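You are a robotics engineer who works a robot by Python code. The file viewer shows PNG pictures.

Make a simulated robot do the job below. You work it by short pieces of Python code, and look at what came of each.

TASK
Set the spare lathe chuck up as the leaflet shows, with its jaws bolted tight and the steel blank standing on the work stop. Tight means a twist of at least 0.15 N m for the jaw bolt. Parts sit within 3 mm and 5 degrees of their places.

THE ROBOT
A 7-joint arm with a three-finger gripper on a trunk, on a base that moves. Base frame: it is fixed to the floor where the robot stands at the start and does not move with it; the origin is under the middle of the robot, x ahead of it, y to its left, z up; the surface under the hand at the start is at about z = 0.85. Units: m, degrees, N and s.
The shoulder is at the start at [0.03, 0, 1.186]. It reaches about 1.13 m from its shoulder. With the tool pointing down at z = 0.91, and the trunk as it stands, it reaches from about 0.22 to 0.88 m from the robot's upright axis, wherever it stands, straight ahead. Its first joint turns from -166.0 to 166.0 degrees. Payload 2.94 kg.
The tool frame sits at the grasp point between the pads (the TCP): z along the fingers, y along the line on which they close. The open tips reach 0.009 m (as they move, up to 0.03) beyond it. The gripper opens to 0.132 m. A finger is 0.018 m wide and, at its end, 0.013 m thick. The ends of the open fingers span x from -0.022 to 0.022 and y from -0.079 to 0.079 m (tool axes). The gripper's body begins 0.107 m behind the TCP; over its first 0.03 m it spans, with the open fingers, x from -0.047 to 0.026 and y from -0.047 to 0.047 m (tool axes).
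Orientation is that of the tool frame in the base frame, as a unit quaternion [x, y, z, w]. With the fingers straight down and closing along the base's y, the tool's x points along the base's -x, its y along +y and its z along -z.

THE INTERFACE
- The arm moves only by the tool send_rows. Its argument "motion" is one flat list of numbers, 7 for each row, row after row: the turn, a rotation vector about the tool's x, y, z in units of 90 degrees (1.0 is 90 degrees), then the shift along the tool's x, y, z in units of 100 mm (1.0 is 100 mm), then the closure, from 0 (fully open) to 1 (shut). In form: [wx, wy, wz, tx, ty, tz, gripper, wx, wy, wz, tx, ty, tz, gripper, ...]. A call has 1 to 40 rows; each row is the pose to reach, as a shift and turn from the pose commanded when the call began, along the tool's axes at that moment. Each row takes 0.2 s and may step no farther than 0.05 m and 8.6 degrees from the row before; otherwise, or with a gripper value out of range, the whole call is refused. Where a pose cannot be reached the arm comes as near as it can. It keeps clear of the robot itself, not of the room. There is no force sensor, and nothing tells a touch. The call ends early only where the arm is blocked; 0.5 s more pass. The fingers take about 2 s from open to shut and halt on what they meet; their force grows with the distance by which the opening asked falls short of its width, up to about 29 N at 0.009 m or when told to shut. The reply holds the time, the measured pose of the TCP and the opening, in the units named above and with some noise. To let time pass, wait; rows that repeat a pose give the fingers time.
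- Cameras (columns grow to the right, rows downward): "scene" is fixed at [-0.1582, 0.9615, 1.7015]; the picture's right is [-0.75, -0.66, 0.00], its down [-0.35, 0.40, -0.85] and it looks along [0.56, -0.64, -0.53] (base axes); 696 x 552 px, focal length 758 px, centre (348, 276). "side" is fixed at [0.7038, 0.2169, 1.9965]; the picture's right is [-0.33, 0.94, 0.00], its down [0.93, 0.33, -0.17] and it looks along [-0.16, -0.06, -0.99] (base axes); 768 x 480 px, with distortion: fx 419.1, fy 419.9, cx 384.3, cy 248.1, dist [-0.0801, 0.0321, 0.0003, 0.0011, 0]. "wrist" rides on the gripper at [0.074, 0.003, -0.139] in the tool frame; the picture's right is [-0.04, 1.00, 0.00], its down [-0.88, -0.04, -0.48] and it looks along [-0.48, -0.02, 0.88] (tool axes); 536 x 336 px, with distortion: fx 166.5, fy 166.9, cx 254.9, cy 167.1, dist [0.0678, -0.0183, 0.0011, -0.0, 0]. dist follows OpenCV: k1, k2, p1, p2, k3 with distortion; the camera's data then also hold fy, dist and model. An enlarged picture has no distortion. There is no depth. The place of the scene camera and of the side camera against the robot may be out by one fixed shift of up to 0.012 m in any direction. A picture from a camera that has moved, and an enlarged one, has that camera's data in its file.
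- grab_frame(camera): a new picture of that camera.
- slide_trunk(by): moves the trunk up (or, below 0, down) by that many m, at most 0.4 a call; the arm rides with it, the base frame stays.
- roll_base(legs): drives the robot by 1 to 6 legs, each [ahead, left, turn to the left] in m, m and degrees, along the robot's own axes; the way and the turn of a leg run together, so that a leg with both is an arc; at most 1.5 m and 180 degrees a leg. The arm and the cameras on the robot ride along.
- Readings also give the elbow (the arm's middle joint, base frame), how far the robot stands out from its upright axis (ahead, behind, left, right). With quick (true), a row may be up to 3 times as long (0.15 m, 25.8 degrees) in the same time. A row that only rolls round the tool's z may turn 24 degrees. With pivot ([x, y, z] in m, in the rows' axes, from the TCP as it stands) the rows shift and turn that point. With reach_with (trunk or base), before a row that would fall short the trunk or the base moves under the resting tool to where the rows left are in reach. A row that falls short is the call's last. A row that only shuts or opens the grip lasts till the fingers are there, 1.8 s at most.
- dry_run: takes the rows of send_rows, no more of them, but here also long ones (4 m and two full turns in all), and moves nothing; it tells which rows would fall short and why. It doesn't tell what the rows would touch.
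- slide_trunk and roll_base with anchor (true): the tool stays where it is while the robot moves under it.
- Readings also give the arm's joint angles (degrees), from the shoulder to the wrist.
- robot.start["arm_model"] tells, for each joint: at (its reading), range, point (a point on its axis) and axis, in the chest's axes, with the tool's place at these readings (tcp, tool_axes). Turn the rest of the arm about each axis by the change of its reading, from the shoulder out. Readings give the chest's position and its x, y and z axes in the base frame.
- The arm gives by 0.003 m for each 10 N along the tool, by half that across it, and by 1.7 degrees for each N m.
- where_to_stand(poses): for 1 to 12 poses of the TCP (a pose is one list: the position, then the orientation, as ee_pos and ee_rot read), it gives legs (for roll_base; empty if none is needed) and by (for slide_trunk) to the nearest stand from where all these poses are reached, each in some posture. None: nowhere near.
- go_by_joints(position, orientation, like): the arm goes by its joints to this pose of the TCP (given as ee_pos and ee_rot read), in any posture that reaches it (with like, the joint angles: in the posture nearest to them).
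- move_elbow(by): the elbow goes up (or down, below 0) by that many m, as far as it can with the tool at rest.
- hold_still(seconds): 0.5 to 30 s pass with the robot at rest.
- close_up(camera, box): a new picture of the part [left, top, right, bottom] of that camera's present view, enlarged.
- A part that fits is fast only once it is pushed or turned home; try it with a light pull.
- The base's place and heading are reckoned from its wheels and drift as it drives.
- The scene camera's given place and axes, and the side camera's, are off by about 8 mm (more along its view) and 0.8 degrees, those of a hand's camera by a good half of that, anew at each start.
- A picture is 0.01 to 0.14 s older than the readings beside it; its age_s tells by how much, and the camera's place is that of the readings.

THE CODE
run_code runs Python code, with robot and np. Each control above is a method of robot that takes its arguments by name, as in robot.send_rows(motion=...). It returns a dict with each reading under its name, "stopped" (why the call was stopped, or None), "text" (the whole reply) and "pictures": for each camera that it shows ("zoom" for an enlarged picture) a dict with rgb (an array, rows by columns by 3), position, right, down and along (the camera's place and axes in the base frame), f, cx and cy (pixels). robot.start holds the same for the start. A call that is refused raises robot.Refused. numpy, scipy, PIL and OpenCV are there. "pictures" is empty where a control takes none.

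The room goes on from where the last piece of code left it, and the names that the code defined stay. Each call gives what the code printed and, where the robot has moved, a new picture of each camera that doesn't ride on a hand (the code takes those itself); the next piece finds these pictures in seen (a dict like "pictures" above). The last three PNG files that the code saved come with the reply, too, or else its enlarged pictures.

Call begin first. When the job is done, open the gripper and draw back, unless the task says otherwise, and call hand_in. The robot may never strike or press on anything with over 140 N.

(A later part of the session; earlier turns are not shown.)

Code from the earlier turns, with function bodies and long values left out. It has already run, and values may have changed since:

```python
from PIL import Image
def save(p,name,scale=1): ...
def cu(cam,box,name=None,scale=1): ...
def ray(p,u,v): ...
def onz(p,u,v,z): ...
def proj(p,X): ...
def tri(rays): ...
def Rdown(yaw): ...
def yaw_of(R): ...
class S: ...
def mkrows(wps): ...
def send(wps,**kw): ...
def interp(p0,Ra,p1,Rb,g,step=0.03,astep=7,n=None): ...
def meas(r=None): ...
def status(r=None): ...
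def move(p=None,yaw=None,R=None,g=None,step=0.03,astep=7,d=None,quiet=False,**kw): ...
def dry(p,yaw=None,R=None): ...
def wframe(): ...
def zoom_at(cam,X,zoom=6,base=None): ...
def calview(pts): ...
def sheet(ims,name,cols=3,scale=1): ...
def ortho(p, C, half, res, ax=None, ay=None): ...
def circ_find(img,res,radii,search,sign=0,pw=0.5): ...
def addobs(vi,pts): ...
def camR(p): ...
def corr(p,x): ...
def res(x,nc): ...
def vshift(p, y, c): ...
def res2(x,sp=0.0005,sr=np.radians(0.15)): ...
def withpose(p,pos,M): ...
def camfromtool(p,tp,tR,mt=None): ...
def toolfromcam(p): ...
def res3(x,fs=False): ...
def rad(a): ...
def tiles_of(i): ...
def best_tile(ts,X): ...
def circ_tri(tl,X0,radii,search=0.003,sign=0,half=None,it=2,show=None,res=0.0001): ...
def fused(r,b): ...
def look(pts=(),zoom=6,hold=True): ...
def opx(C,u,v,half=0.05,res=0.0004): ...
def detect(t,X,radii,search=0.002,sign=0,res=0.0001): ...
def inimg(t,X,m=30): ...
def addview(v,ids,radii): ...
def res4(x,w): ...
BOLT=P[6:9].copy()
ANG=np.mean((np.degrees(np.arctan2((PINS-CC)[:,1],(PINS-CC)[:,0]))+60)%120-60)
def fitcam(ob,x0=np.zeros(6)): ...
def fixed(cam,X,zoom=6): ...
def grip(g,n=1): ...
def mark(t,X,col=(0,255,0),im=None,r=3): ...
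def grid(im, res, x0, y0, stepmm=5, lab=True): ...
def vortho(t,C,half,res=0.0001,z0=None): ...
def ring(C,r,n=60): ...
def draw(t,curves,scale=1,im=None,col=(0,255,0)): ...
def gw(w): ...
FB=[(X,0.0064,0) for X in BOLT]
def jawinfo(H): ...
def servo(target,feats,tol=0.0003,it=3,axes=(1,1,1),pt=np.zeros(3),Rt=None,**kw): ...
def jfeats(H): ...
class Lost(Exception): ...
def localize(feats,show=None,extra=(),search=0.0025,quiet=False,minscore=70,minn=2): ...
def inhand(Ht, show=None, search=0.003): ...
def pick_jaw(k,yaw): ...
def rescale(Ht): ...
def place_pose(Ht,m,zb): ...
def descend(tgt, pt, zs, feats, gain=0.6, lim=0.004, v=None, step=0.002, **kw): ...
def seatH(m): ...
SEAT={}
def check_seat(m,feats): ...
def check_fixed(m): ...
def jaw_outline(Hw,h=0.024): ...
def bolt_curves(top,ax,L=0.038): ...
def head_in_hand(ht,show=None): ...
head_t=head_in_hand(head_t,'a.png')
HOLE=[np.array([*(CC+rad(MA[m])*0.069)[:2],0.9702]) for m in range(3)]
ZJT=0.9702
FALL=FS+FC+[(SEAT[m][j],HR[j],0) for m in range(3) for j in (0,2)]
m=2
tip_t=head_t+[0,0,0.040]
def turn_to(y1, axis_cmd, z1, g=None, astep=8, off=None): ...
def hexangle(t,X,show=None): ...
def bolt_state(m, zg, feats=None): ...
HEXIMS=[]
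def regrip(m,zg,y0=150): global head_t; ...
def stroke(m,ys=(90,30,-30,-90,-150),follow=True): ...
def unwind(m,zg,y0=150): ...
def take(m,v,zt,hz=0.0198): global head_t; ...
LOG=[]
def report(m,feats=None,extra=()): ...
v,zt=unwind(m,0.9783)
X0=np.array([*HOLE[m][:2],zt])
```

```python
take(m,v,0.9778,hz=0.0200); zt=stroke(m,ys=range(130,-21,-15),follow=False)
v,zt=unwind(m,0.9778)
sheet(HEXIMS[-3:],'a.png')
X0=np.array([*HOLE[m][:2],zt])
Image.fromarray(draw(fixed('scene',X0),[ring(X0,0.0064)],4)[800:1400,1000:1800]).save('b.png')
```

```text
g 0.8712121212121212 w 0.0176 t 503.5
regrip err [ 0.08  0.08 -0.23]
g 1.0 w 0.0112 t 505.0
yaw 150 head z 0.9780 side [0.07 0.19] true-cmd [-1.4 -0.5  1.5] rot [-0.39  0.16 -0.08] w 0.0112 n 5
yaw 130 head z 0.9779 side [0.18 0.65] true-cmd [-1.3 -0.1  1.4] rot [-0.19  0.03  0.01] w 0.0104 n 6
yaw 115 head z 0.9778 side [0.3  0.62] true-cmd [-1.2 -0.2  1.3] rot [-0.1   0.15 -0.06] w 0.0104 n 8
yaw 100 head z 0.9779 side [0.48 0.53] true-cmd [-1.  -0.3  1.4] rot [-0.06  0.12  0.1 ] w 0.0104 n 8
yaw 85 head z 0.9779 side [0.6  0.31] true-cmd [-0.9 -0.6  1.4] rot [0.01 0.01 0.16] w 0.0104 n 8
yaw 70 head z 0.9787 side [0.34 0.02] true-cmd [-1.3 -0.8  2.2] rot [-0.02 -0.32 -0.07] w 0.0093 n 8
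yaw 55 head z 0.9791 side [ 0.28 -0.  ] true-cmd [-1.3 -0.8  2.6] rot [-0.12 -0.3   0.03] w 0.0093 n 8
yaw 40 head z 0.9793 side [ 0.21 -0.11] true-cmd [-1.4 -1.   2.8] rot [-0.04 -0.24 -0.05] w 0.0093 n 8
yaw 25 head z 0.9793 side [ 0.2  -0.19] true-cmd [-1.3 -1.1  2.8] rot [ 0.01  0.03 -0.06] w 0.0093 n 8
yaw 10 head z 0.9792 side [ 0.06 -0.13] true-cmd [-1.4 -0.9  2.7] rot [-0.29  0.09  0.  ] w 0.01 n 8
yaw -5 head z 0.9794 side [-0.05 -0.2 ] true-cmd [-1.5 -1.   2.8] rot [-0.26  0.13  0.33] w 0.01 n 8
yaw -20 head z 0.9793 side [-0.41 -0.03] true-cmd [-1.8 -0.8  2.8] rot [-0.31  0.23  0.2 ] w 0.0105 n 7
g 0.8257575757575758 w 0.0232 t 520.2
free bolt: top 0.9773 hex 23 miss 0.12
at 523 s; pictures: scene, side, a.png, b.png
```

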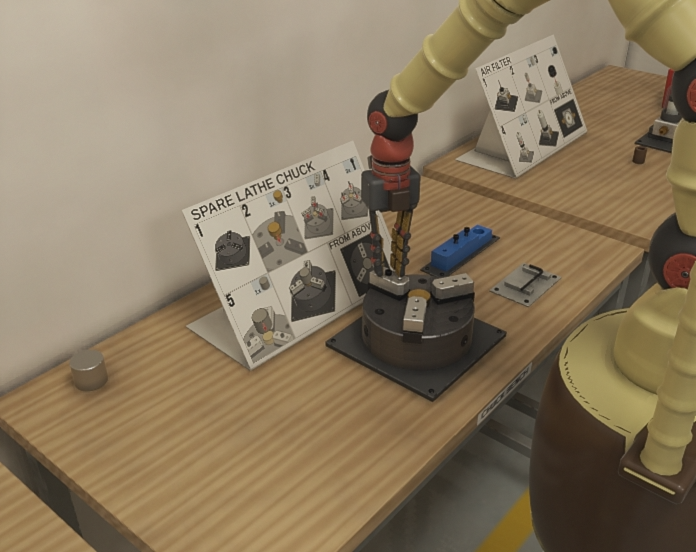

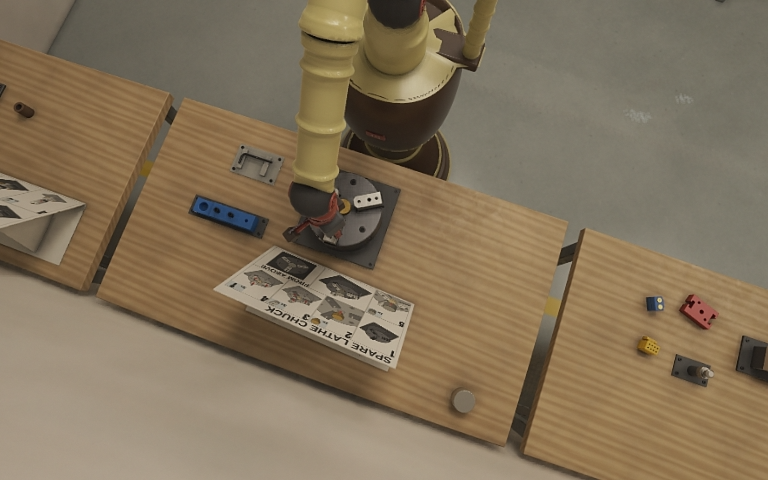

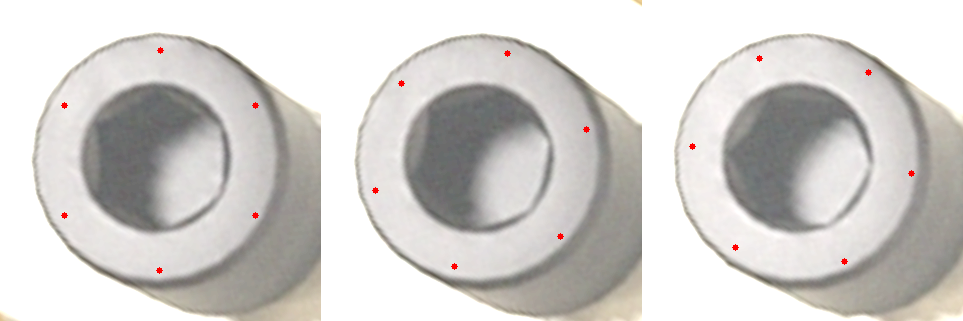

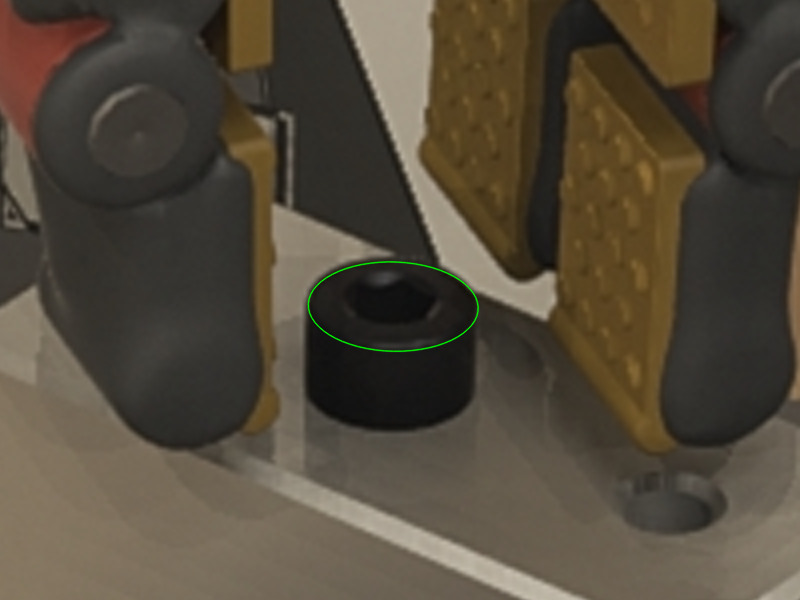

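```python
LOG.clear()
take(m,v,0.9776,hz=0.0198); zt=stroke(m,ys=range(143,45,-7),follow=False)
print('mean lag',np.mean([l[1] for l in LOG[2:]]),np.std([l[1] for l in LOG[2:]]))
X0=np.array([*HOLE[m][:2],0.9776]); v=localize(FALL,extra=[X0]); t=v['tiles'][-1]
Image.fromarray(np.clip((draw(t,[ring(X0,0.0064)],2)/255.)**0.6*255*1.1,0,255).astype('uint8')).save('b.png')
v,zt=unwind(m,0.9776)
sheet(HEXIMS[-3:],'a.png')
```

```text
g 0.8712121212121212 w 0.0172 t 524.8
regrip err [ 0.24  0.1  -0.53]
g 1.0 w 0.0112 t 528.1
yaw 150 head z 0.9770 side [0.17 0.27] true-cmd [-0.7 -0.8  1.8] rot [-0.19  0.17  0.05] w 0.0112 n 5
yaw 143 head z 0.9769 side [0.33 0.24] true-cmd [-0.7 -0.9  1.7] rot [-0.06 -0.1   0.09] w 0.0112 n 5
yaw 136 head z 0.9770 side [0.3  0.06] true-cmd [-0.7 -1.1  1.8] rot [-0.06 -0.11  0.09] w 0.0112 n 7
yaw 129 head z 0.9766 side [0.04 0.08] true-cmd [-0.9 -1.1  1.4] rot [-0.13  0.03 -0.05] w 0.0112 n 7
yaw 122 head z 0.9766 side [0.01 0.34] true-cmd [-0.9 -0.8  1.4] rot [-0.07  0.05  0.06] w 0.0112 n 7
yaw 115 head z 0.9768 side [0.12 0.2 ] true-cmd [-0.9 -1.   1.6] rot [-0.08 -0.17 -0.02] w 0.0112 n 8
yaw 108 head z 0.9768 side [0.12 0.07] true-cmd [-1.  -1.1  1.6] rot [-0.16 -0.31  0.37] w 0.0112 n 8
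yaw 101 head z 0.9770 side [ 0.14 -0.18] true-cmd [-1.  -1.3  1.7] rot [-0.07 -0.35  0.27] w 0.0112 n 8
yaw 94 head z 0.9769 side [ 0.15 -0.34] true-cmd [-0.9 -1.5  1.7] rot [-0.2  -0.16  0.22] w 0.0112 n 7
yaw 87 head z 0.9767 side [0.09 0.22] true-cmd [-0.9 -0.8  1.5] rot [-0.34 -0.06 -0.  ] w 0.0112 n 7
yaw 80 head z 0.9769 side [0.19 0.18] true-cmd [-0.8 -0.9  1.6] rot [-0.27  0.02  0.3 ] w 0.0112 n 7
yaw 73 head z 0.9768 side [0.25 0.12] true-cmd [-0.7 -0.9  1.6] rot [-0.37  0.11  0.24] w 0.0112 n 7
yaw 66 head z 0.9768 side [0.08 0.01] true-cmd [-0.8 -1.   1.6] rot [-0.38  0.18  0.11] w 0.0112 n 7
yaw 59 head z 0.9768 side [0.05 0.19] true-cmd [-0.9 -0.9  1.6] rot [-0.39  0.16 -0.02] w 0.0112 n 8
yaw 52 head z 0.9768 side [0.21 0.25] true-cmd [-0.7 -0.8  1.6] rot [-0.4   0.08  0.29] w 0.0112 n 8
mean lag 0.14455830633746647 0.13909133036639837
loc [0.5372 0.0102 0.9971] true-cmd [-0.73 -0.8   1.56] rot [-0.39  0.08  0.28] keep [1 1 1 1 1 1 1 1 0] res px [0.6 0.5 1.3 0.9 0.4 0.8 0.5 1. ] vs reading [0.1 0.3 0.3]
g 0.8257575757575758 w 0.0228 t 545.0
free bolt: top 0.9771 hex 14 miss 0.12
at 548 s; pictures: scene, side, b.png, a.png
```

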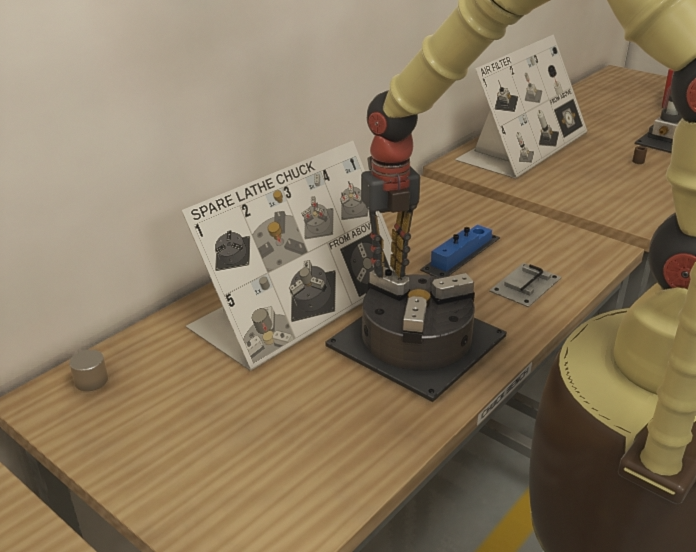

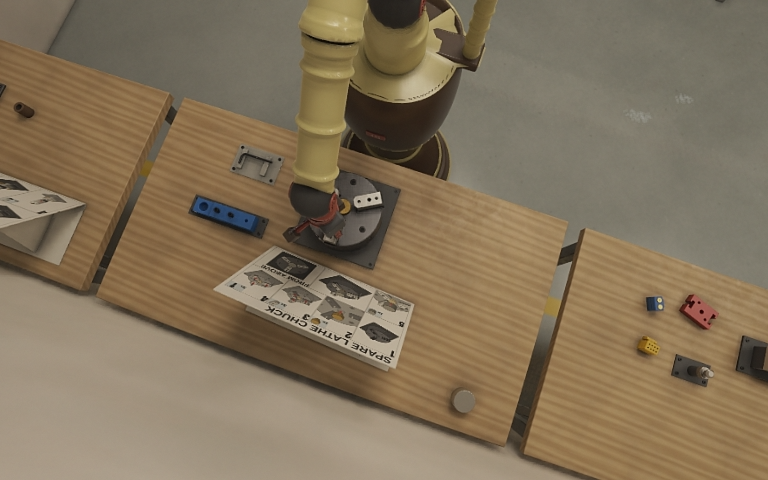

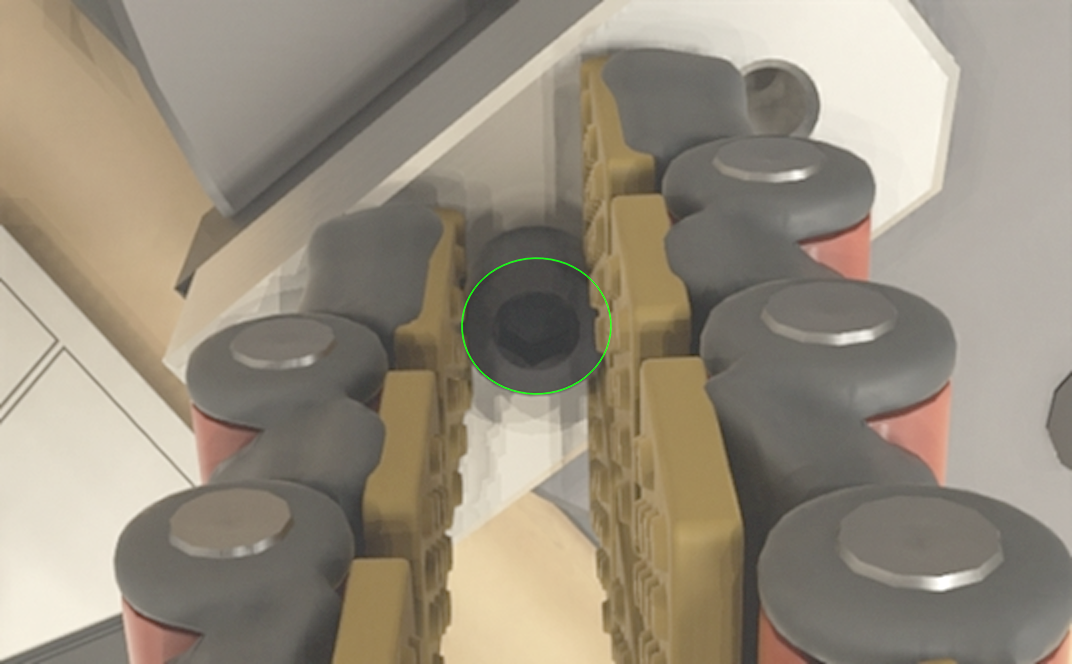

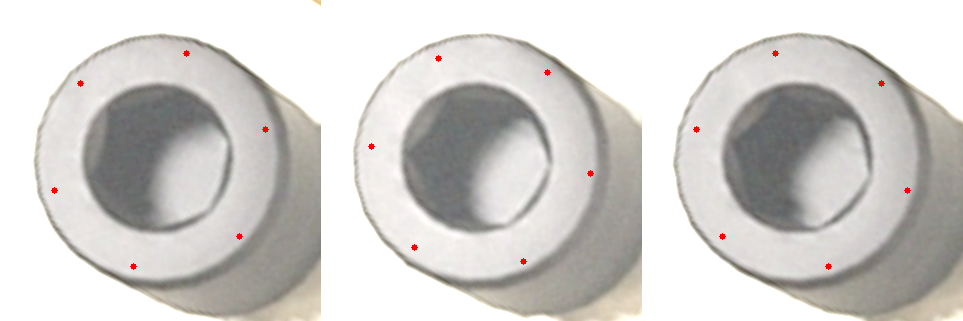

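```python
move(d=[0,0,0.06],step=0.01); grip(gw(0.030))
def pick_bolt(k,feats,minn=2):
    global head_t,tip_t
    B=BOLT[k]; yb=90+ANG; off=np.array([-0.0003,0.0003,0.0194])
    move([0.53,-0.13,1.06],110); move([B[0],B[1],1.0],yb); move([B[0],B[1],0.955],step=0.015)
    v=servo(B+[0,0,0.025],feats,pt=off,tol=0.001,it=1,minn=minn)
    move(d=[0,0,-0.0245],step=0.005)
    v=servo(B,feats,pt=off,tol=0.0006,it=3,minn=minn); tp,tR=v['T']; head_t=tR.inv().apply(B-tp)
    grip(gw(0.017)); grip(1.0,2)
    move(d=[0,0,0.045],step=0.004); move(d=[0,0,0.03],step=0.01)
    head_t=head_in_hand(np.array([-0.0003,0.0003,head_t[2]]),'a.png'); tip_t=head_t+[0,0,0.040]
def hover_bolt(m,y0=150):
    tgt=SEAT[m][1].copy(); tgt[2]=ZJT+0.004
    p=tgt-Rdown(y0).apply(tip_t)
    move([0.53,-0.18,1.07],110,step=0.02); move([p[0],p[1],1.07],y0,step=0.02); move(p,step=0.008); S.yaw=y0
    v=servo(tgt,FALL,pt=tip_t,Rt=Rdown(y0),tol=0.0005,it=3,axes=(1,1,0),extra=[tgt])
    tp,tR=v['T']; cv=bolt_curves(tp+tR.apply(head_t),tR.apply([0,0,1]),0.039)+[ring(SEAT[m][1],0.0055)]
    Image.fromarray(draw(v['tiles'][-1],cv,2)).save('b.png')
    Image.fromarray(draw(fixed('scene',tgt),cv,3)[400:1200,600:1500]).save('c.png')
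    return v,tgt
pick_bolt(1,FB[1:])
m=0; v,tgt=hover_bolt(m,145)
```

```text
p [0.5374 0.012  1.0618] err mm [-0.5254  0.9622  2.2507] yaw 149.98 rot err [-0.08  0.14 -0.02] w 0.0233 J [-1.2, 3.2, 31.0, 98.6, 0.0, 47.1, -148.7]
g 0.7727272727272727 w 0.0299 t 550.0
p [ 0.5293 -0.1283  1.0634] err mm [-0.7  1.7  3.4] yaw 110.11 rot err [0.01 0.41 0.11] w 0.0299 J [14.6, 4.2, 30.7, 97.4, 0.0, 47.8, -124.5]
p [ 0.5805 -0.2811  1.0014] err mm [0.7825 0.3429 1.4   ] yaw 90.32 rot err [ 0.08 -0.08 -0.06] w 0.0299 J [27.2, 20.6, 29.2, 82.3, 0.1, 47.5, -117.5]
p [ 0.577  -0.2806  0.9555] err mm [-2.7175  0.8429  0.5   ] yaw 90.32 rot err [ 0.08 -0.08 -0.06] w 0.0299 J [27.2, 23.4, 31.2, 82.0, 0.1, 43.0, -117.5]
loc [ 0.5779 -0.2808  0.9556] true-cmd [-1.78  0.69  0.56] rot [ 0.04 -0.07 -0.12] keep [1 1] res px [0. 0.] vs reading [-0.1  0.  -0. ]
loc [ 0.5801 -0.2812  0.9558] true-cmd [-1.67  1.24  0.92] rot [-0.   -0.08 -0.08] keep [1 1] res px [0.1 0.1] vs reading [-0.9 -0.7 -0.1]
servo err mm [-0.11 -0.54 -0.35] deg [0. 0. 0.]
p [ 0.581  -0.2817  0.9319] err mm [-0.7725  0.7447  1.467 ] yaw 90.32 rot err [ 0.08 -0.08 -0.06] w 0.0299 J [27.2, 25.5, 31.9, 81.0, 0.1, 41.2, -117.5]
loc [ 0.5801 -0.2816  0.932 ] true-cmd [-1.69  0.82  1.56] rot [ 0.03 -0.08 -0.08] keep [1 1] res px [0.3 0.2] vs reading [0.  0.2 0.3]
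loc [ 0.5805 -0.2815  0.9307] true-cmd [-1.21  1.08  1.75] rot [ 0.05 -0.08 -0.1 ] keep [1 1] res px [0.2 0.1] vs reading [-0.4 -0.2 -0.5]
servo err mm [-0.48 -0.28 -0.19] deg [0. 0. 0.]
g 0.8712121212121212 w 0.0171 t 562.0
g 1.0 w 0.0114 t 563.2
p [ 0.5805 -0.2793  0.9763] err mm [-1.1832  3.2688  2.3668] yaw 90.32 rot err [ 0.08  0.08 -0.06] w 0.0114 J [27.2, 22.5, 30.2, 81.8, 0.1, 45.3, -117.5]
p [ 0.5816 -0.2818  1.0054] err mm [-0.0832  0.7688  1.4668] yaw 90.32 rot err [-0.   -0.   -0.06] w 0.0114 J [27.2, 20.7, 28.9, 81.9, 0.1, 48.3, -117.5]
head in hand [-0.5   0.4  19.58] score 127
p [ 0.5298 -0.1791  1.0728] err mm [-0.2  0.9  2.8] yaw 110.04 rot err [-0.09  0.07  0.04] w 0.0114 J [19.9, 5.4, 29.8, 95.1, 0.0, 49.5, -129.9]
p [ 0.4344 -0.0485  1.072 ] err mm [0.3469 1.6181 2.    ] yaw 144.83 rot err [ 0.18 -0.18 -0.17] w 0.0114 J [7.2, -10.2, 33.1, 112.7, 0.4, 44.3, -152.3]
p [ 0.4326 -0.0487  1.0351] err mm [-1.4531  1.4181  1.3156] yaw 144.98 rot err [-0.   -0.   -0.02] w 0.0114 J [7.0, -8.3, 35.8, 113.1, 0.1, 39.2, -152.1]
loc [ 0.4332 -0.0493  1.0362] true-cmd [-0.9   0.79  2.38] rot [-0.05  0.08 -0.1 ] keep [1 1 0 1 1 0 1 1 1 1] res px [0.7 1.2 0.7 0.1 0.2 0.3 0.3 0.4] vs reading [ 1.2 -0.4 -0.1]
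loc [ 0.434  -0.0501  1.0366] true-cmd [-1.    0.78  2.84] rot [-0.05  0.03 -0.13] keep [1 1 0 1 1 0 1 1 1 1] res px [0.3 0.9 0.8 0.2 0.1 0.4 0.6 0.5] vs reading [ 0.4 -0.   0.8]
servo err mm [ 0.05  0.01 -0.  ] deg [ 0.05 -0.03  0.13]
at 575 s; pictures: scene, side, a.png, b.png, c.png
```

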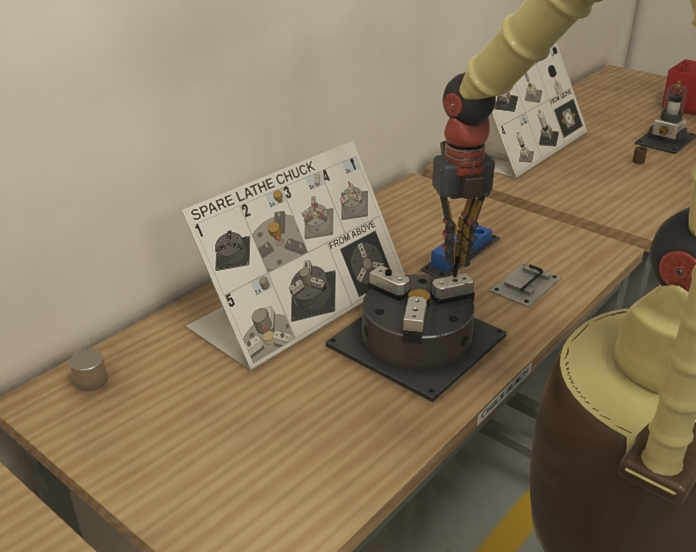

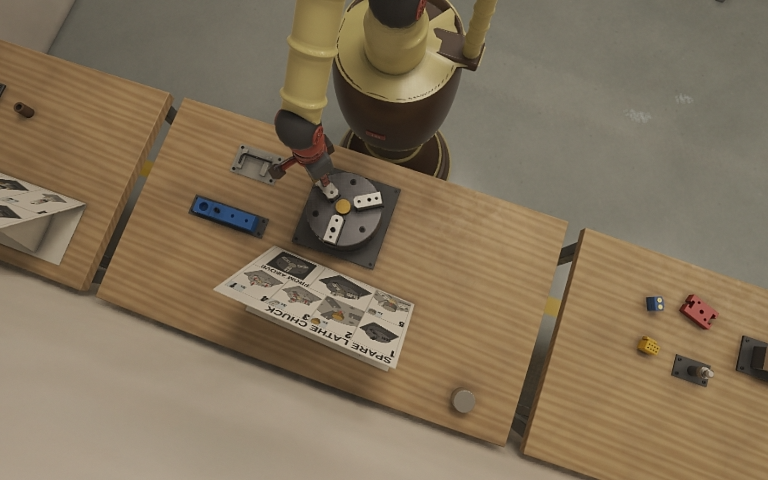

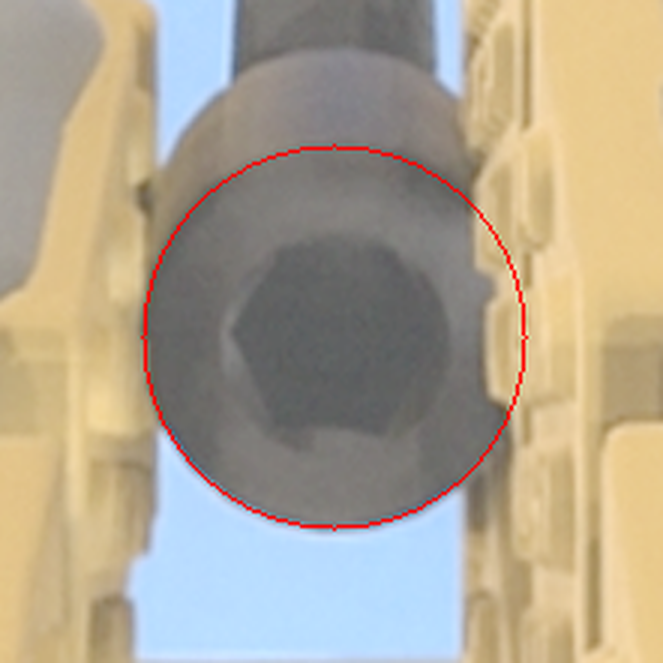

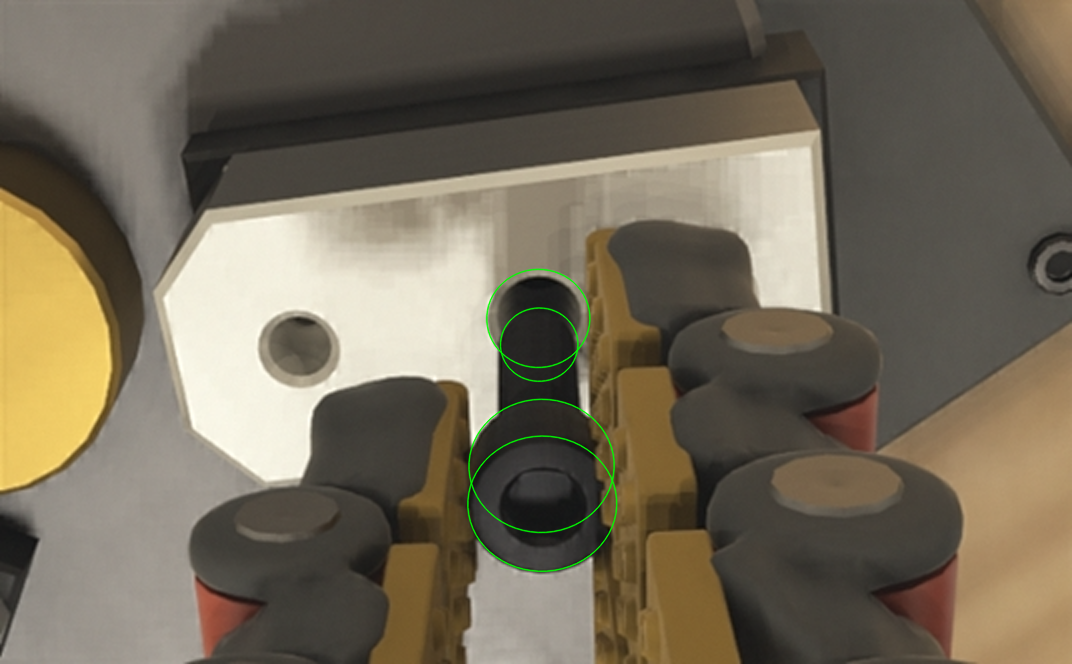

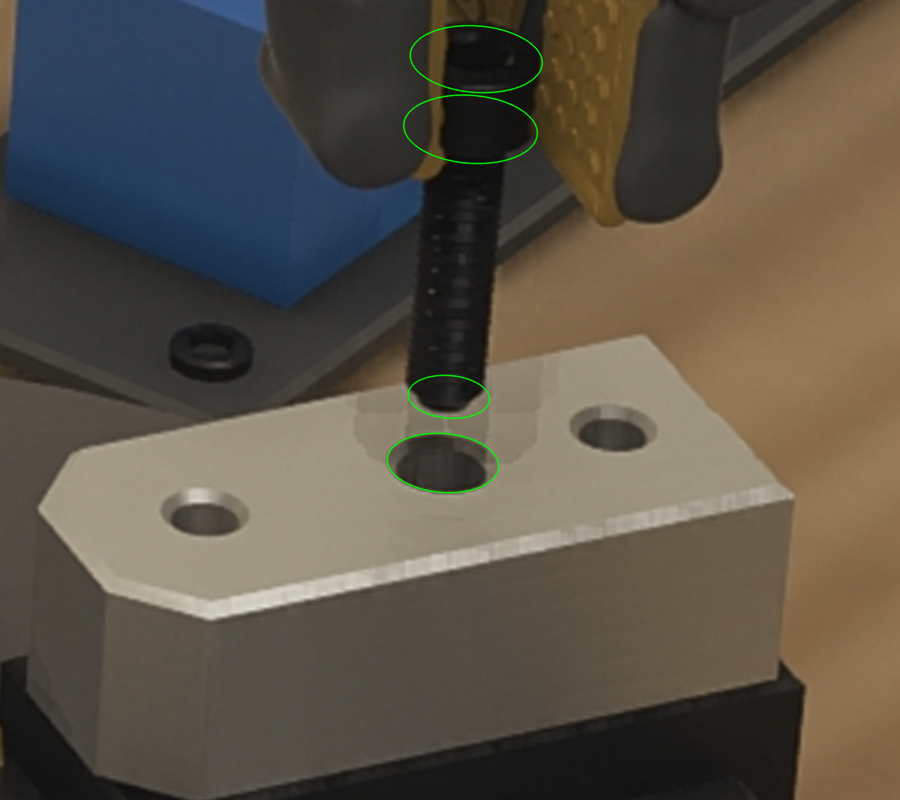

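```python
def insert_bolt(m,v,tgt):
    v=descend(tgt,tip_t,[0.971,0.966,0.958,0.950],FALL,v=v,lim=0.004)
    tg2=HOLE[m].copy()
    v=descend(tg2,tip_t,[0.946,0.9435,0.9405],FALL,v=v,lim=0.004)
    z=(v['T'][0]+v['T'][1].apply(tip_t))[2]; assert z<0.9445, z
    return v
v=insert_bolt(m,v,tgt)
HEXIMS.clear()
zt=stroke(m,ys=(85,25,-35,-95,-155))
v,zt=unwind(m,zt,145)
take(m,v,zt+0.0003,hz=0.0194); zt=stroke(m,ys=(45,-55,-155))
v,zt=unwind(m,0.9802,145)
sheet(HEXIMS,'a.png')
```

```text
z want 0.9710 is 0.9727 side err [-0.66  0.04] true-cmd [-1.6  0.8  2.7] rot [-0.05  0.03 -0.12] w 0.0114
z want 0.9660 is 0.9676 side err [-0.09  0.62] true-cmd [-1.4  1.5  2.6] rot [-0.08  0.06 -0.1 ] w 0.0114
z want 0.9580 is 0.9588 side err [-0.12 -1.49] true-cmd [-1.5 -0.3  1.8] rot [-0.08  0.12 -0.12] w 0.0114
z want 0.9500 is 0.9511 side err [ 1.28 -0.13] true-cmd [-0.2  0.3  2.1] rot [-0.14  0.05 -0.16] w 0.0114
z want 0.9460 is 0.9477 side err [ 0.11 -0.48] true-cmd [-0.5 -0.2  2.7] rot [-0.13 -0.01 -0.16] w 0.0114
z want 0.9435 is 0.9446 side err [0.32 0.04] true-cmd [-0.2  0.   2.1] rot [-0.12  0.04 -0.16] w 0.0114
z want 0.9405 is 0.9421 side err [-0.13  0.11] true-cmd [-0.4  0.1  2.6] rot [-0.06  0.07 -0.1 ] w 0.0114
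yaw 85 head z 0.9819 side [0.03 0.31] true-cmd [-0.3  0.2  2.6] rot [-0.08  0.08 -0.36] w 0.0114 n 5
yaw 25 head z 0.9814 side [0.03 0.3 ] true-cmd [-0.4  0.2  2.3] rot [ 0.05 -0.11 -0.23] w 0.0114 n 5
yaw -35 head z 0.9816 side [ 0.18 -0.05] true-cmd [-0.2 -0.1  2.8] rot [-0.04 -0.02 -0.08] w 0.0114 n 7
yaw -95 head z 0.9812 side [-0.08  0.06] true-cmd [-0.5  0.   2.5] rot [-0.26 -0.22  0.02] w 0.0114 n 8
yaw -155 head z 0.9810 side [-0.13  0.16] true-cmd [-0.4  0.1  2.5] rot [-0.27  0.17  0.01] w 0.0114 n 8
g 0.8257575757575758 w 0.023 t 598.9
free bolt: top 0.9814 hex 21 miss 0.05
g 0.8712121212121212 w 0.0172 t 604.7
regrip err [ 0.09  0.11 -0.01]
g 1.0 w 0.0112 t 607.3
yaw 145 head z 0.9814 side [0.22 0.01] true-cmd [-0.8 -0.4  1.9] rot [-0.15  0.29  0.04] w 0.0112 n 8
yaw 45 head z 0.9806 side [-0.12  0.06] true-cmd [-1.3 -0.4  1.4] rot [ 0.06 -0.02 -0.19] w 0.0112 n 5
yaw -55 head z 0.9802 side [-0.12  0.13] true-cmd [-1.3 -0.3  1.3] rot [-0.01 -0.   -0.17] w 0.0112 n 8
yaw -155 head z 0.9799 side [0.07 0.38] true-cmd [-0.9  0.1  1.3] rot [-0.33  0.42  0.07] w 0.0112 n 8
g 0.8257575757575758 w 0.023 t 619.2
free bolt: top 0.9808 hex 21 miss 0.02
at 624 s; pictures: scene, side, a.png
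```

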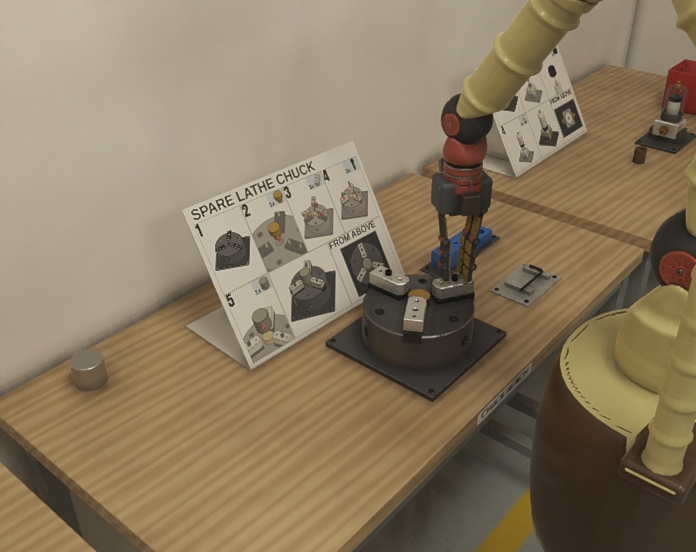

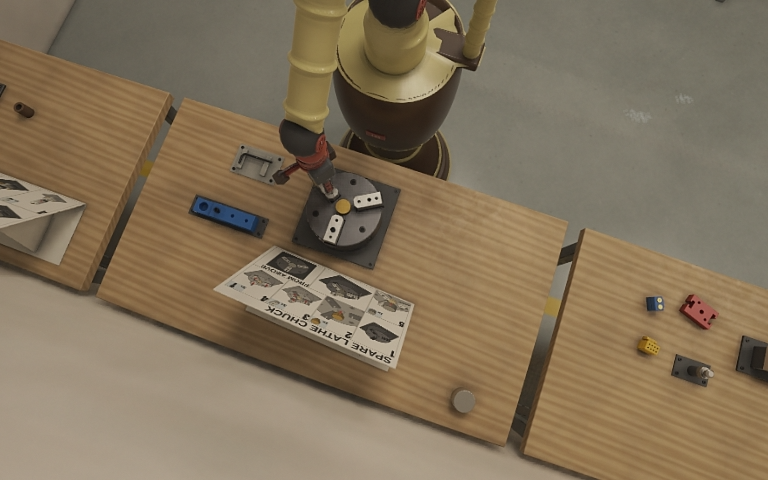

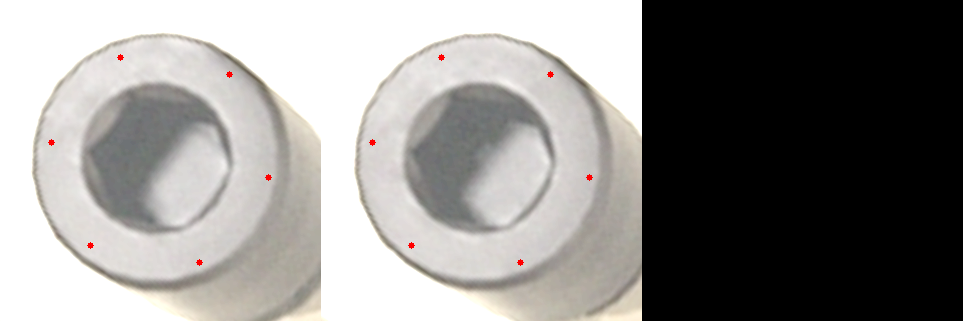

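```python
for zg in (0.9803,0.9793):
    take(m,v,zg,hz=0.0194); zt=stroke(m,ys=(45,-55,-155))
    v,zt=unwind(m,zg-0.001,145)
take(m,v,0.9785,hz=0.0198); zt=stroke(m,ys=(70,0,-70,-110,-145),follow=False)
v,zt=unwind(m,0.9777,145)
LOG.clear()
take(m,v,0.9777,hz=0.0198); zt=stroke(m,ys=range(130,40,-15),follow=False)
print('mean lag',np.mean([l[1] for l in LOG[1:]]))
v,zt=unwind(m,0.9777,145)
sheet(HEXIMS,'a.png')
X0=np.array([*HOLE[m][:2],0.9777])
Image.fromarray(draw(fixed('scene',X0),[ring(X0,0.0064)],4)[800:1400,1000:1800]).save('b.png')
```

```text
g 0.8712121212121212 w 0.0172 t 625.3
regrip err [-0.38 -0.36  0.13]
g 1.0 w 0.011 t 629.7
yaw 145 head z 0.9799 side [0.13 0.11] true-cmd [-0.3 -0.3  2.2] rot [-0.39  0.3   0.13] w 0.011 n 8
yaw 45 head z 0.9789 side [-0.1   0.08] true-cmd [-0.6 -0.5  1.6] rot [ 0.01  0.06 -0.53] w 0.011 n 6
yaw -55 head z 0.9789 side [-0.08  0.07] true-cmd [-0.6 -0.4  1.9] rot [-0.2   0.08 -0.13] w 0.011 n 7
yaw -155 head z 0.9783 side [0.08 0.37] true-cmd [-0.3 -0.1  1.7] rot [-0.21  0.45 -0.42] w 0.011 n 8
g 0.8257575757575758 w 0.0229 t 641.5
free bolt: top 0.9792 hex 23 miss 0.07
g 0.8712121212121212 w 0.017 t 647.4
regrip err [ 0.34  0.09 -0.08]
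g 1.0 w 0.0111 t 650.2
yaw 145 head z 0.9798 side [0.11 0.08] true-cmd [-0.5  0.3  3.5] rot [-0.02  0.18  0.03] w 0.0111 n 8
yaw 45 head z 0.9791 side [-0.06  0.1 ] true-cmd [-0.8  0.2  3.2] rot [ 0.12 -0.13 -0.14] w 0.0111 n 6
yaw -55 head z 0.9789 side [-0.05  0.1 ] true-cmd [-0.8  0.4  3.3] rot [-0.27 -0.13  0.02] w 0.0111 n 7
yaw -155 head z 0.9783 side [0.02 0.35] true-cmd [-0.6  0.6  3.1] rot [-0.22  0.25 -0.43] w 0.0111 n 8
g 0.8257575757575758 w 0.0228 t 661.8
free bolt: top 0.9787 hex 20 miss 0.05
g 0.8712121212121212 w 0.0174 t 668.1
regrip err [ 0.36 -0.33 -0.48]
g 1.0 w 0.0114 t 669.6
yaw 145 head z 0.9780 side [0.04 0.21] true-cmd [ 0.1 -0.1  2.2] rot [-0.36  0.25  0.03] w 0.0114 n 8
yaw 70 head z 0.9774 side [-0.22  0.18] true-cmd [-0.4 -0.2  1.6] rot [-0.27 -0.3  -0.28] w 0.0114 n 7
yaw 0 head z 0.9768 side [-0.02  0.09] true-cmd [-0.1 -0.3  0.9] rot [-0.12 -0.2  -0.04] w 0.0114 n 7
yaw -70 head z 0.9769 side [-0.17  0.21] true-cmd [-0.3 -0.2  1. ] rot [-0.27 -0.16  0.11] w 0.0114 n 8
yaw -110 head z 0.9770 side [0.12 0.2 ] true-cmd [ 0.1 -0.2  1.2] rot [-0.27  0.05  0.07] w 0.0114 n 6
yaw -145 head z 0.9771 side [-0.11  0.09] true-cmd [-0.2 -0.3  1.3] rot [-0.3  -0.08 -0.35] w 0.0114 n 7
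g 0.8257575757575758 w 0.0231 t 682.8
free bolt: top 0.9778 hex 56 miss 0.04
g 0.8712121212121212 w 0.0173 t 688.8
regrip err [ 0.18  0.07 -0.68]
g 1.0 w 0.0115 t 693.0
yaw 145 head z 0.9770 side [ 0.1  -0.05] true-cmd [-0.7 -0.8  3. ] rot [-0.06  0.17 -0.13] w 0.0115 n 7
yaw 130 head z 0.9769 side [ 0.23 -0.2 ] true-cmd [-0.6 -0.9  2.9] rot [-0.15  0.12  0.37] w 0.0115 n 8
yaw 115 head z 0.9769 side [ 0.16 -0.33] true-cmd [-0.7 -1.1  2.9] rot [-0.05  0.13  0.39] w 0.0115 n 5
yaw 100 head z 0.9768 side [0.17 0.06] true-cmd [-0.7 -0.7  2.8] rot [-0.04  0.14  0.33] w 0.0115 n 6
yaw 85 head z 0.9768 side [-0.1  -0.15] true-cmd [-1.  -0.9  2.8] rot [-0.09  0.11  0.08] w 0.0115 n 5
yaw 70 head z 0.9768 side [-0.22 -0.03] true-cmd [-1.2 -0.7  2.8] rot [-0.25 -0.24 -0.21] w 0.0115 n 7
yaw 55 head z 0.9766 side [-0.3  -0.37] true-cmd [-1.2 -1.1  2.6] rot [-0.1  -0.07  0.03] w 0.0115 n 7
mean lag 0.1656424299165294
g 0.8257575757575758 w 0.0233 t 702.1
free bolt: top 0.9775 hex 38 miss 0.03
at 705 s; pictures: scene, side, a.png, b.png
```

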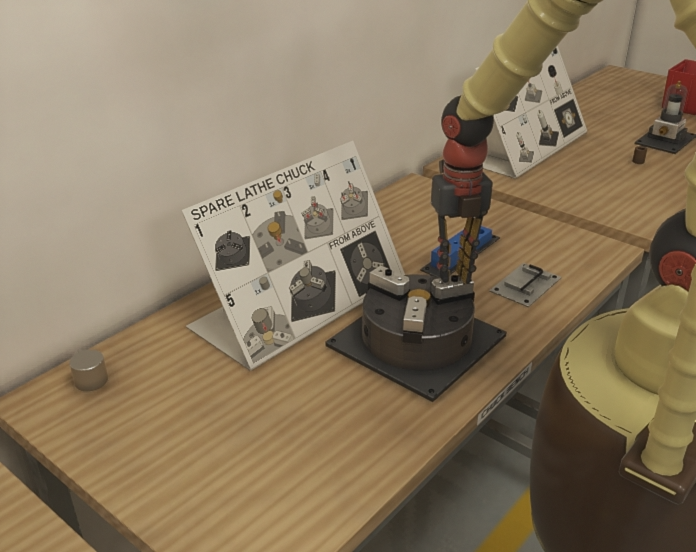

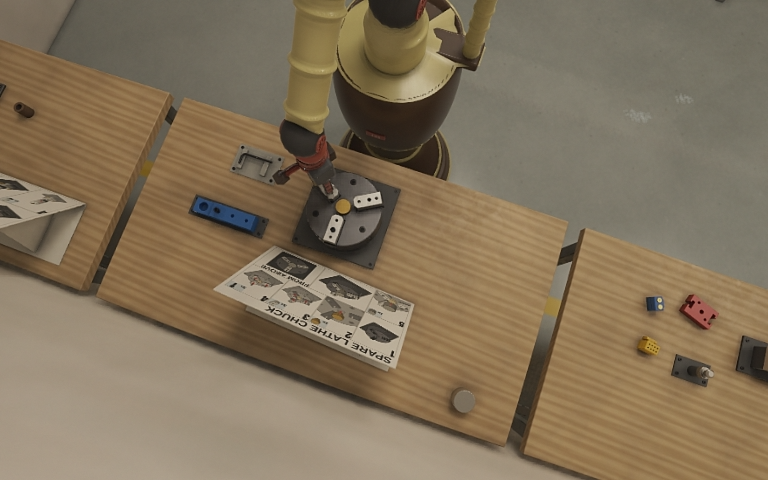

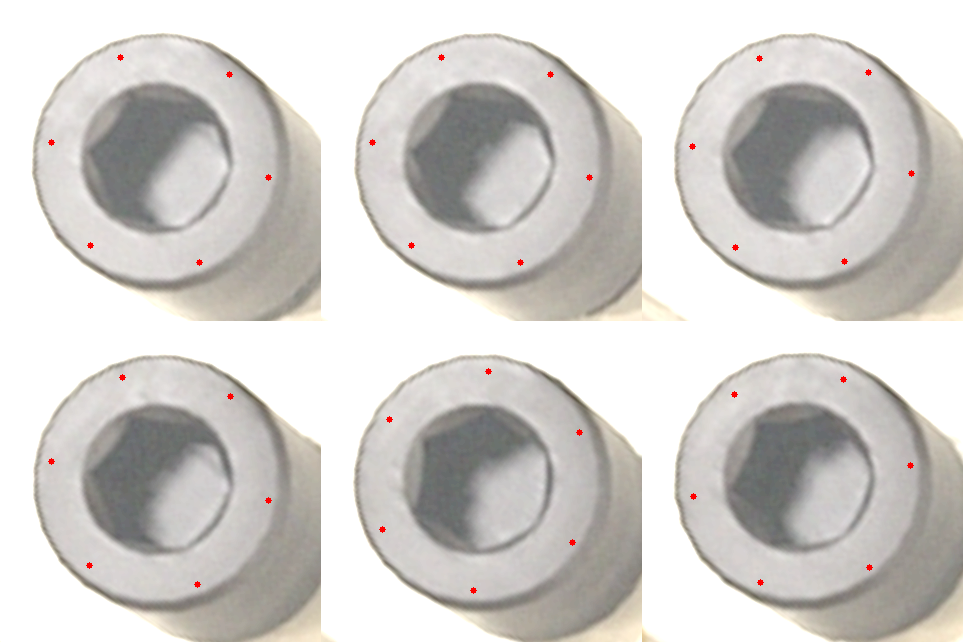

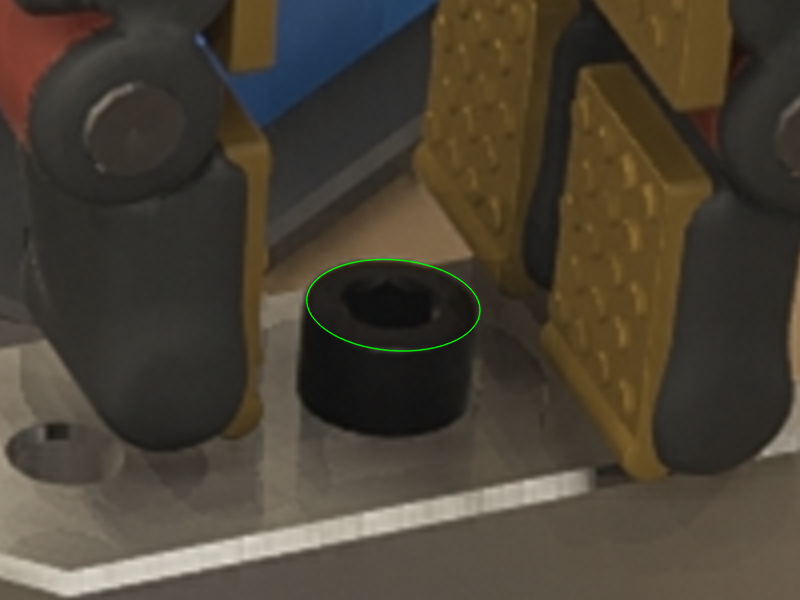

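```python
move(d=[0,0,0.06],step=0.01); grip(gw(0.030))
pick_bolt(2,FB[2:],minn=1)
m=1; v,tgt=hover_bolt(m,155)
```

```text
p [ 0.4354 -0.049   1.0606] err mm [0.6299 0.7878 2.1297] yaw 144.83 rot err [-0.07 -0.22 -0.17] w 0.0233 J [7.2, -8.6, 32.1, 114.0, 0.1, 42.0, -152.1]
g 0.7727272727272727 w 0.0301 t 707.0
p [ 0.5294 -0.1304  1.0618] err mm [-0.6 -0.4  1.8] yaw 110.04 rot err [-0.25  0.04  0.04] w 0.0301 J [14.6, 4.9, 29.2, 98.6, -0.3, 47.1, -124.4]
p [ 0.5807 -0.3209  1.0019] err mm [0.6906 2.4592 1.9   ] yaw 90.49 rot err [ 0.08 -0.08  0.1 ] w 0.0301 J [30.4, 24.2, 26.6, 79.9, 0.2, 49.1, -121.0]
p [ 0.5809 -0.323   0.9558] err mm [0.8906 0.3592 0.8   ] yaw 90.49 rot err [ 0.   -0.16  0.1 ] w 0.0301 J [30.5, 26.9, 28.4, 79.5, 0.2, 44.8, -121.1]
loc [ 0.5797 -0.3229  0.9567] true-cmd [-0.35  0.5   1.7 ] rot [ 0.03 -0.15  0.07] keep [1] res px [0.1] vs reading [-0.8  0.  -0. ]
loc [ 0.5805 -0.3235  0.9562] true-cmd [-0.16  0.67  2.27] rot [ 0.03 -0.12  0.1 ] keep [1] res px [0.1] vs reading [-0.4  0.1  0. ]
servo err mm [-0.18 -0.17 -0.57] deg [0. 0. 0.]
p [ 0.5812 -0.3225  0.9315] err mm [0.5885 1.6661 2.0216] yaw 90.49 rot err [ 0.   -0.16  0.1 ] w 0.0301 J [30.6, 28.8, 29.3, 78.9, 0.2, 42.6, -121.2]
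loc [ 0.5799 -0.3237  0.9317] true-cmd [-0.73  0.45  2.18] rot [ 0.06 -0.15  0.06] keep [1] res px [0.1] vs reading [-1.  0. -0.]
loc [ 0.5802 -0.3233  0.9295] true-cmd [-0.8   0.84  1.02] rot [-0.03 -0.13  0.1 ] keep [1] res px [0.] vs reading [-0.4  0.  -0. ]
loc [ 0.5806 -0.3239  0.9312] true-cmd [-0.43  0.54  1.57] rot [ 0.04 -0.16  0.1 ] keep [1] res px [0.1] vs reading [0.6 0.3 0.1]
loc [ 0.5797 -0.324   0.9312] true-cmd [-1.02  0.2   2.11] rot [ 0.04 -0.09  0.07] keep [1] res px [0.1] vs reading [-0.   0.7  0.3]
servo err mm [ 0.61  0.34 -0.55] deg [0. 0. 0.]
g 0.8712121212121212 w 0.0173 t 720.5
g 1.0 w 0.0112 t 721.7
p [ 0.5817 -0.3232  0.9763] err mm [1.0067 1.01   2.186 ] yaw 90.49 rot err [0.16 0.   0.1 ] w 0.0112 J [30.6, 25.9, 27.5, 79.4, 0.2, 47.0, -121.2]
p [ 0.5801 -0.3237  1.0063] err mm [-0.5933  0.51    2.186 ] yaw 90.49 rot err [0.16 0.   0.1 ] w 0.0112 J [30.6, 24.0, 26.4, 79.7, 0.2, 49.6, -121.2]
head in hand [-0.5   0.4  19.95] score 131
p [ 0.53   -0.1792  1.0734] err mm [0.  0.8 3.4] yaw 109.79 rot err [-0.06  0.32 -0.21] w 0.0112 J [19.9, 6.4, 28.4, 95.7, 0.0, 49.6, -129.7]
p [0.4309 0.071  1.0717] err mm [-2.9126  1.7436  1.7   ] yaw 154.82 rot err [-0.14 -0.09 -0.18] w 0.0112 J [-9.7, -9.6, 31.9, 113.6, 0.0, 43.9, -145.0]
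p [0.4333 0.0712 1.035 ] err mm [-0.5126  1.9436  0.8505] yaw 154.82 rot err [-0.14 -0.09 -0.18] w 0.0112 J [-9.7, -7.1, 34.5, 113.5, -0.1, 38.8, -145.0]
loc [0.4339 0.0686 1.0355] true-cmd [ 0.04 -0.64  1.35] rot [-0.16 -0.01 -0.22] keep [1 1 1 1 1 1 1 0 1] res px [0.9 1.2 0.9 1.1 4.3 1.  0.1 1.3] vs reading [ 0.2 -0.6  0.4]
loc [0.4333 0.0696 1.0359] true-cmd [-0.44 -0.27  1.78] rot [0.03 0.3  0.04] keep [1 1 1 1 1 1 0 0 0] res px [1.1 0.5 0.8 1.1 4.1 1. ] vs reading [0.1 0.4 0.4]
loc [0.4345 0.0694 1.0361] true-cmd [ 0.25 -0.13  1.97] rot [ 0.06  0.13 -0.21] keep [1 1 1 1 1 1 1 0 1] res px [1.  0.9 0.7 1.2 4.2 1.1 0.3 1.4] vs reading [-0.2 -0.5  0.4]
loc [0.434  0.0692 1.0366] true-cmd [ 0.39 -0.24  2.44] rot [ 0.04 -0.06  0.07] keep [1 1 1 1 1 1 0 0 1] res px [0.6 0.9 0.6 1.  4.3 0.8 1.6] vs reading [0.4 0.6 0.3]
servo err mm [-0.34  0.13 -0.  ] deg [ 0.02  0.2  -0.27]
at 737 s; pictures: scene, side, a.png, b.png, c.png
```

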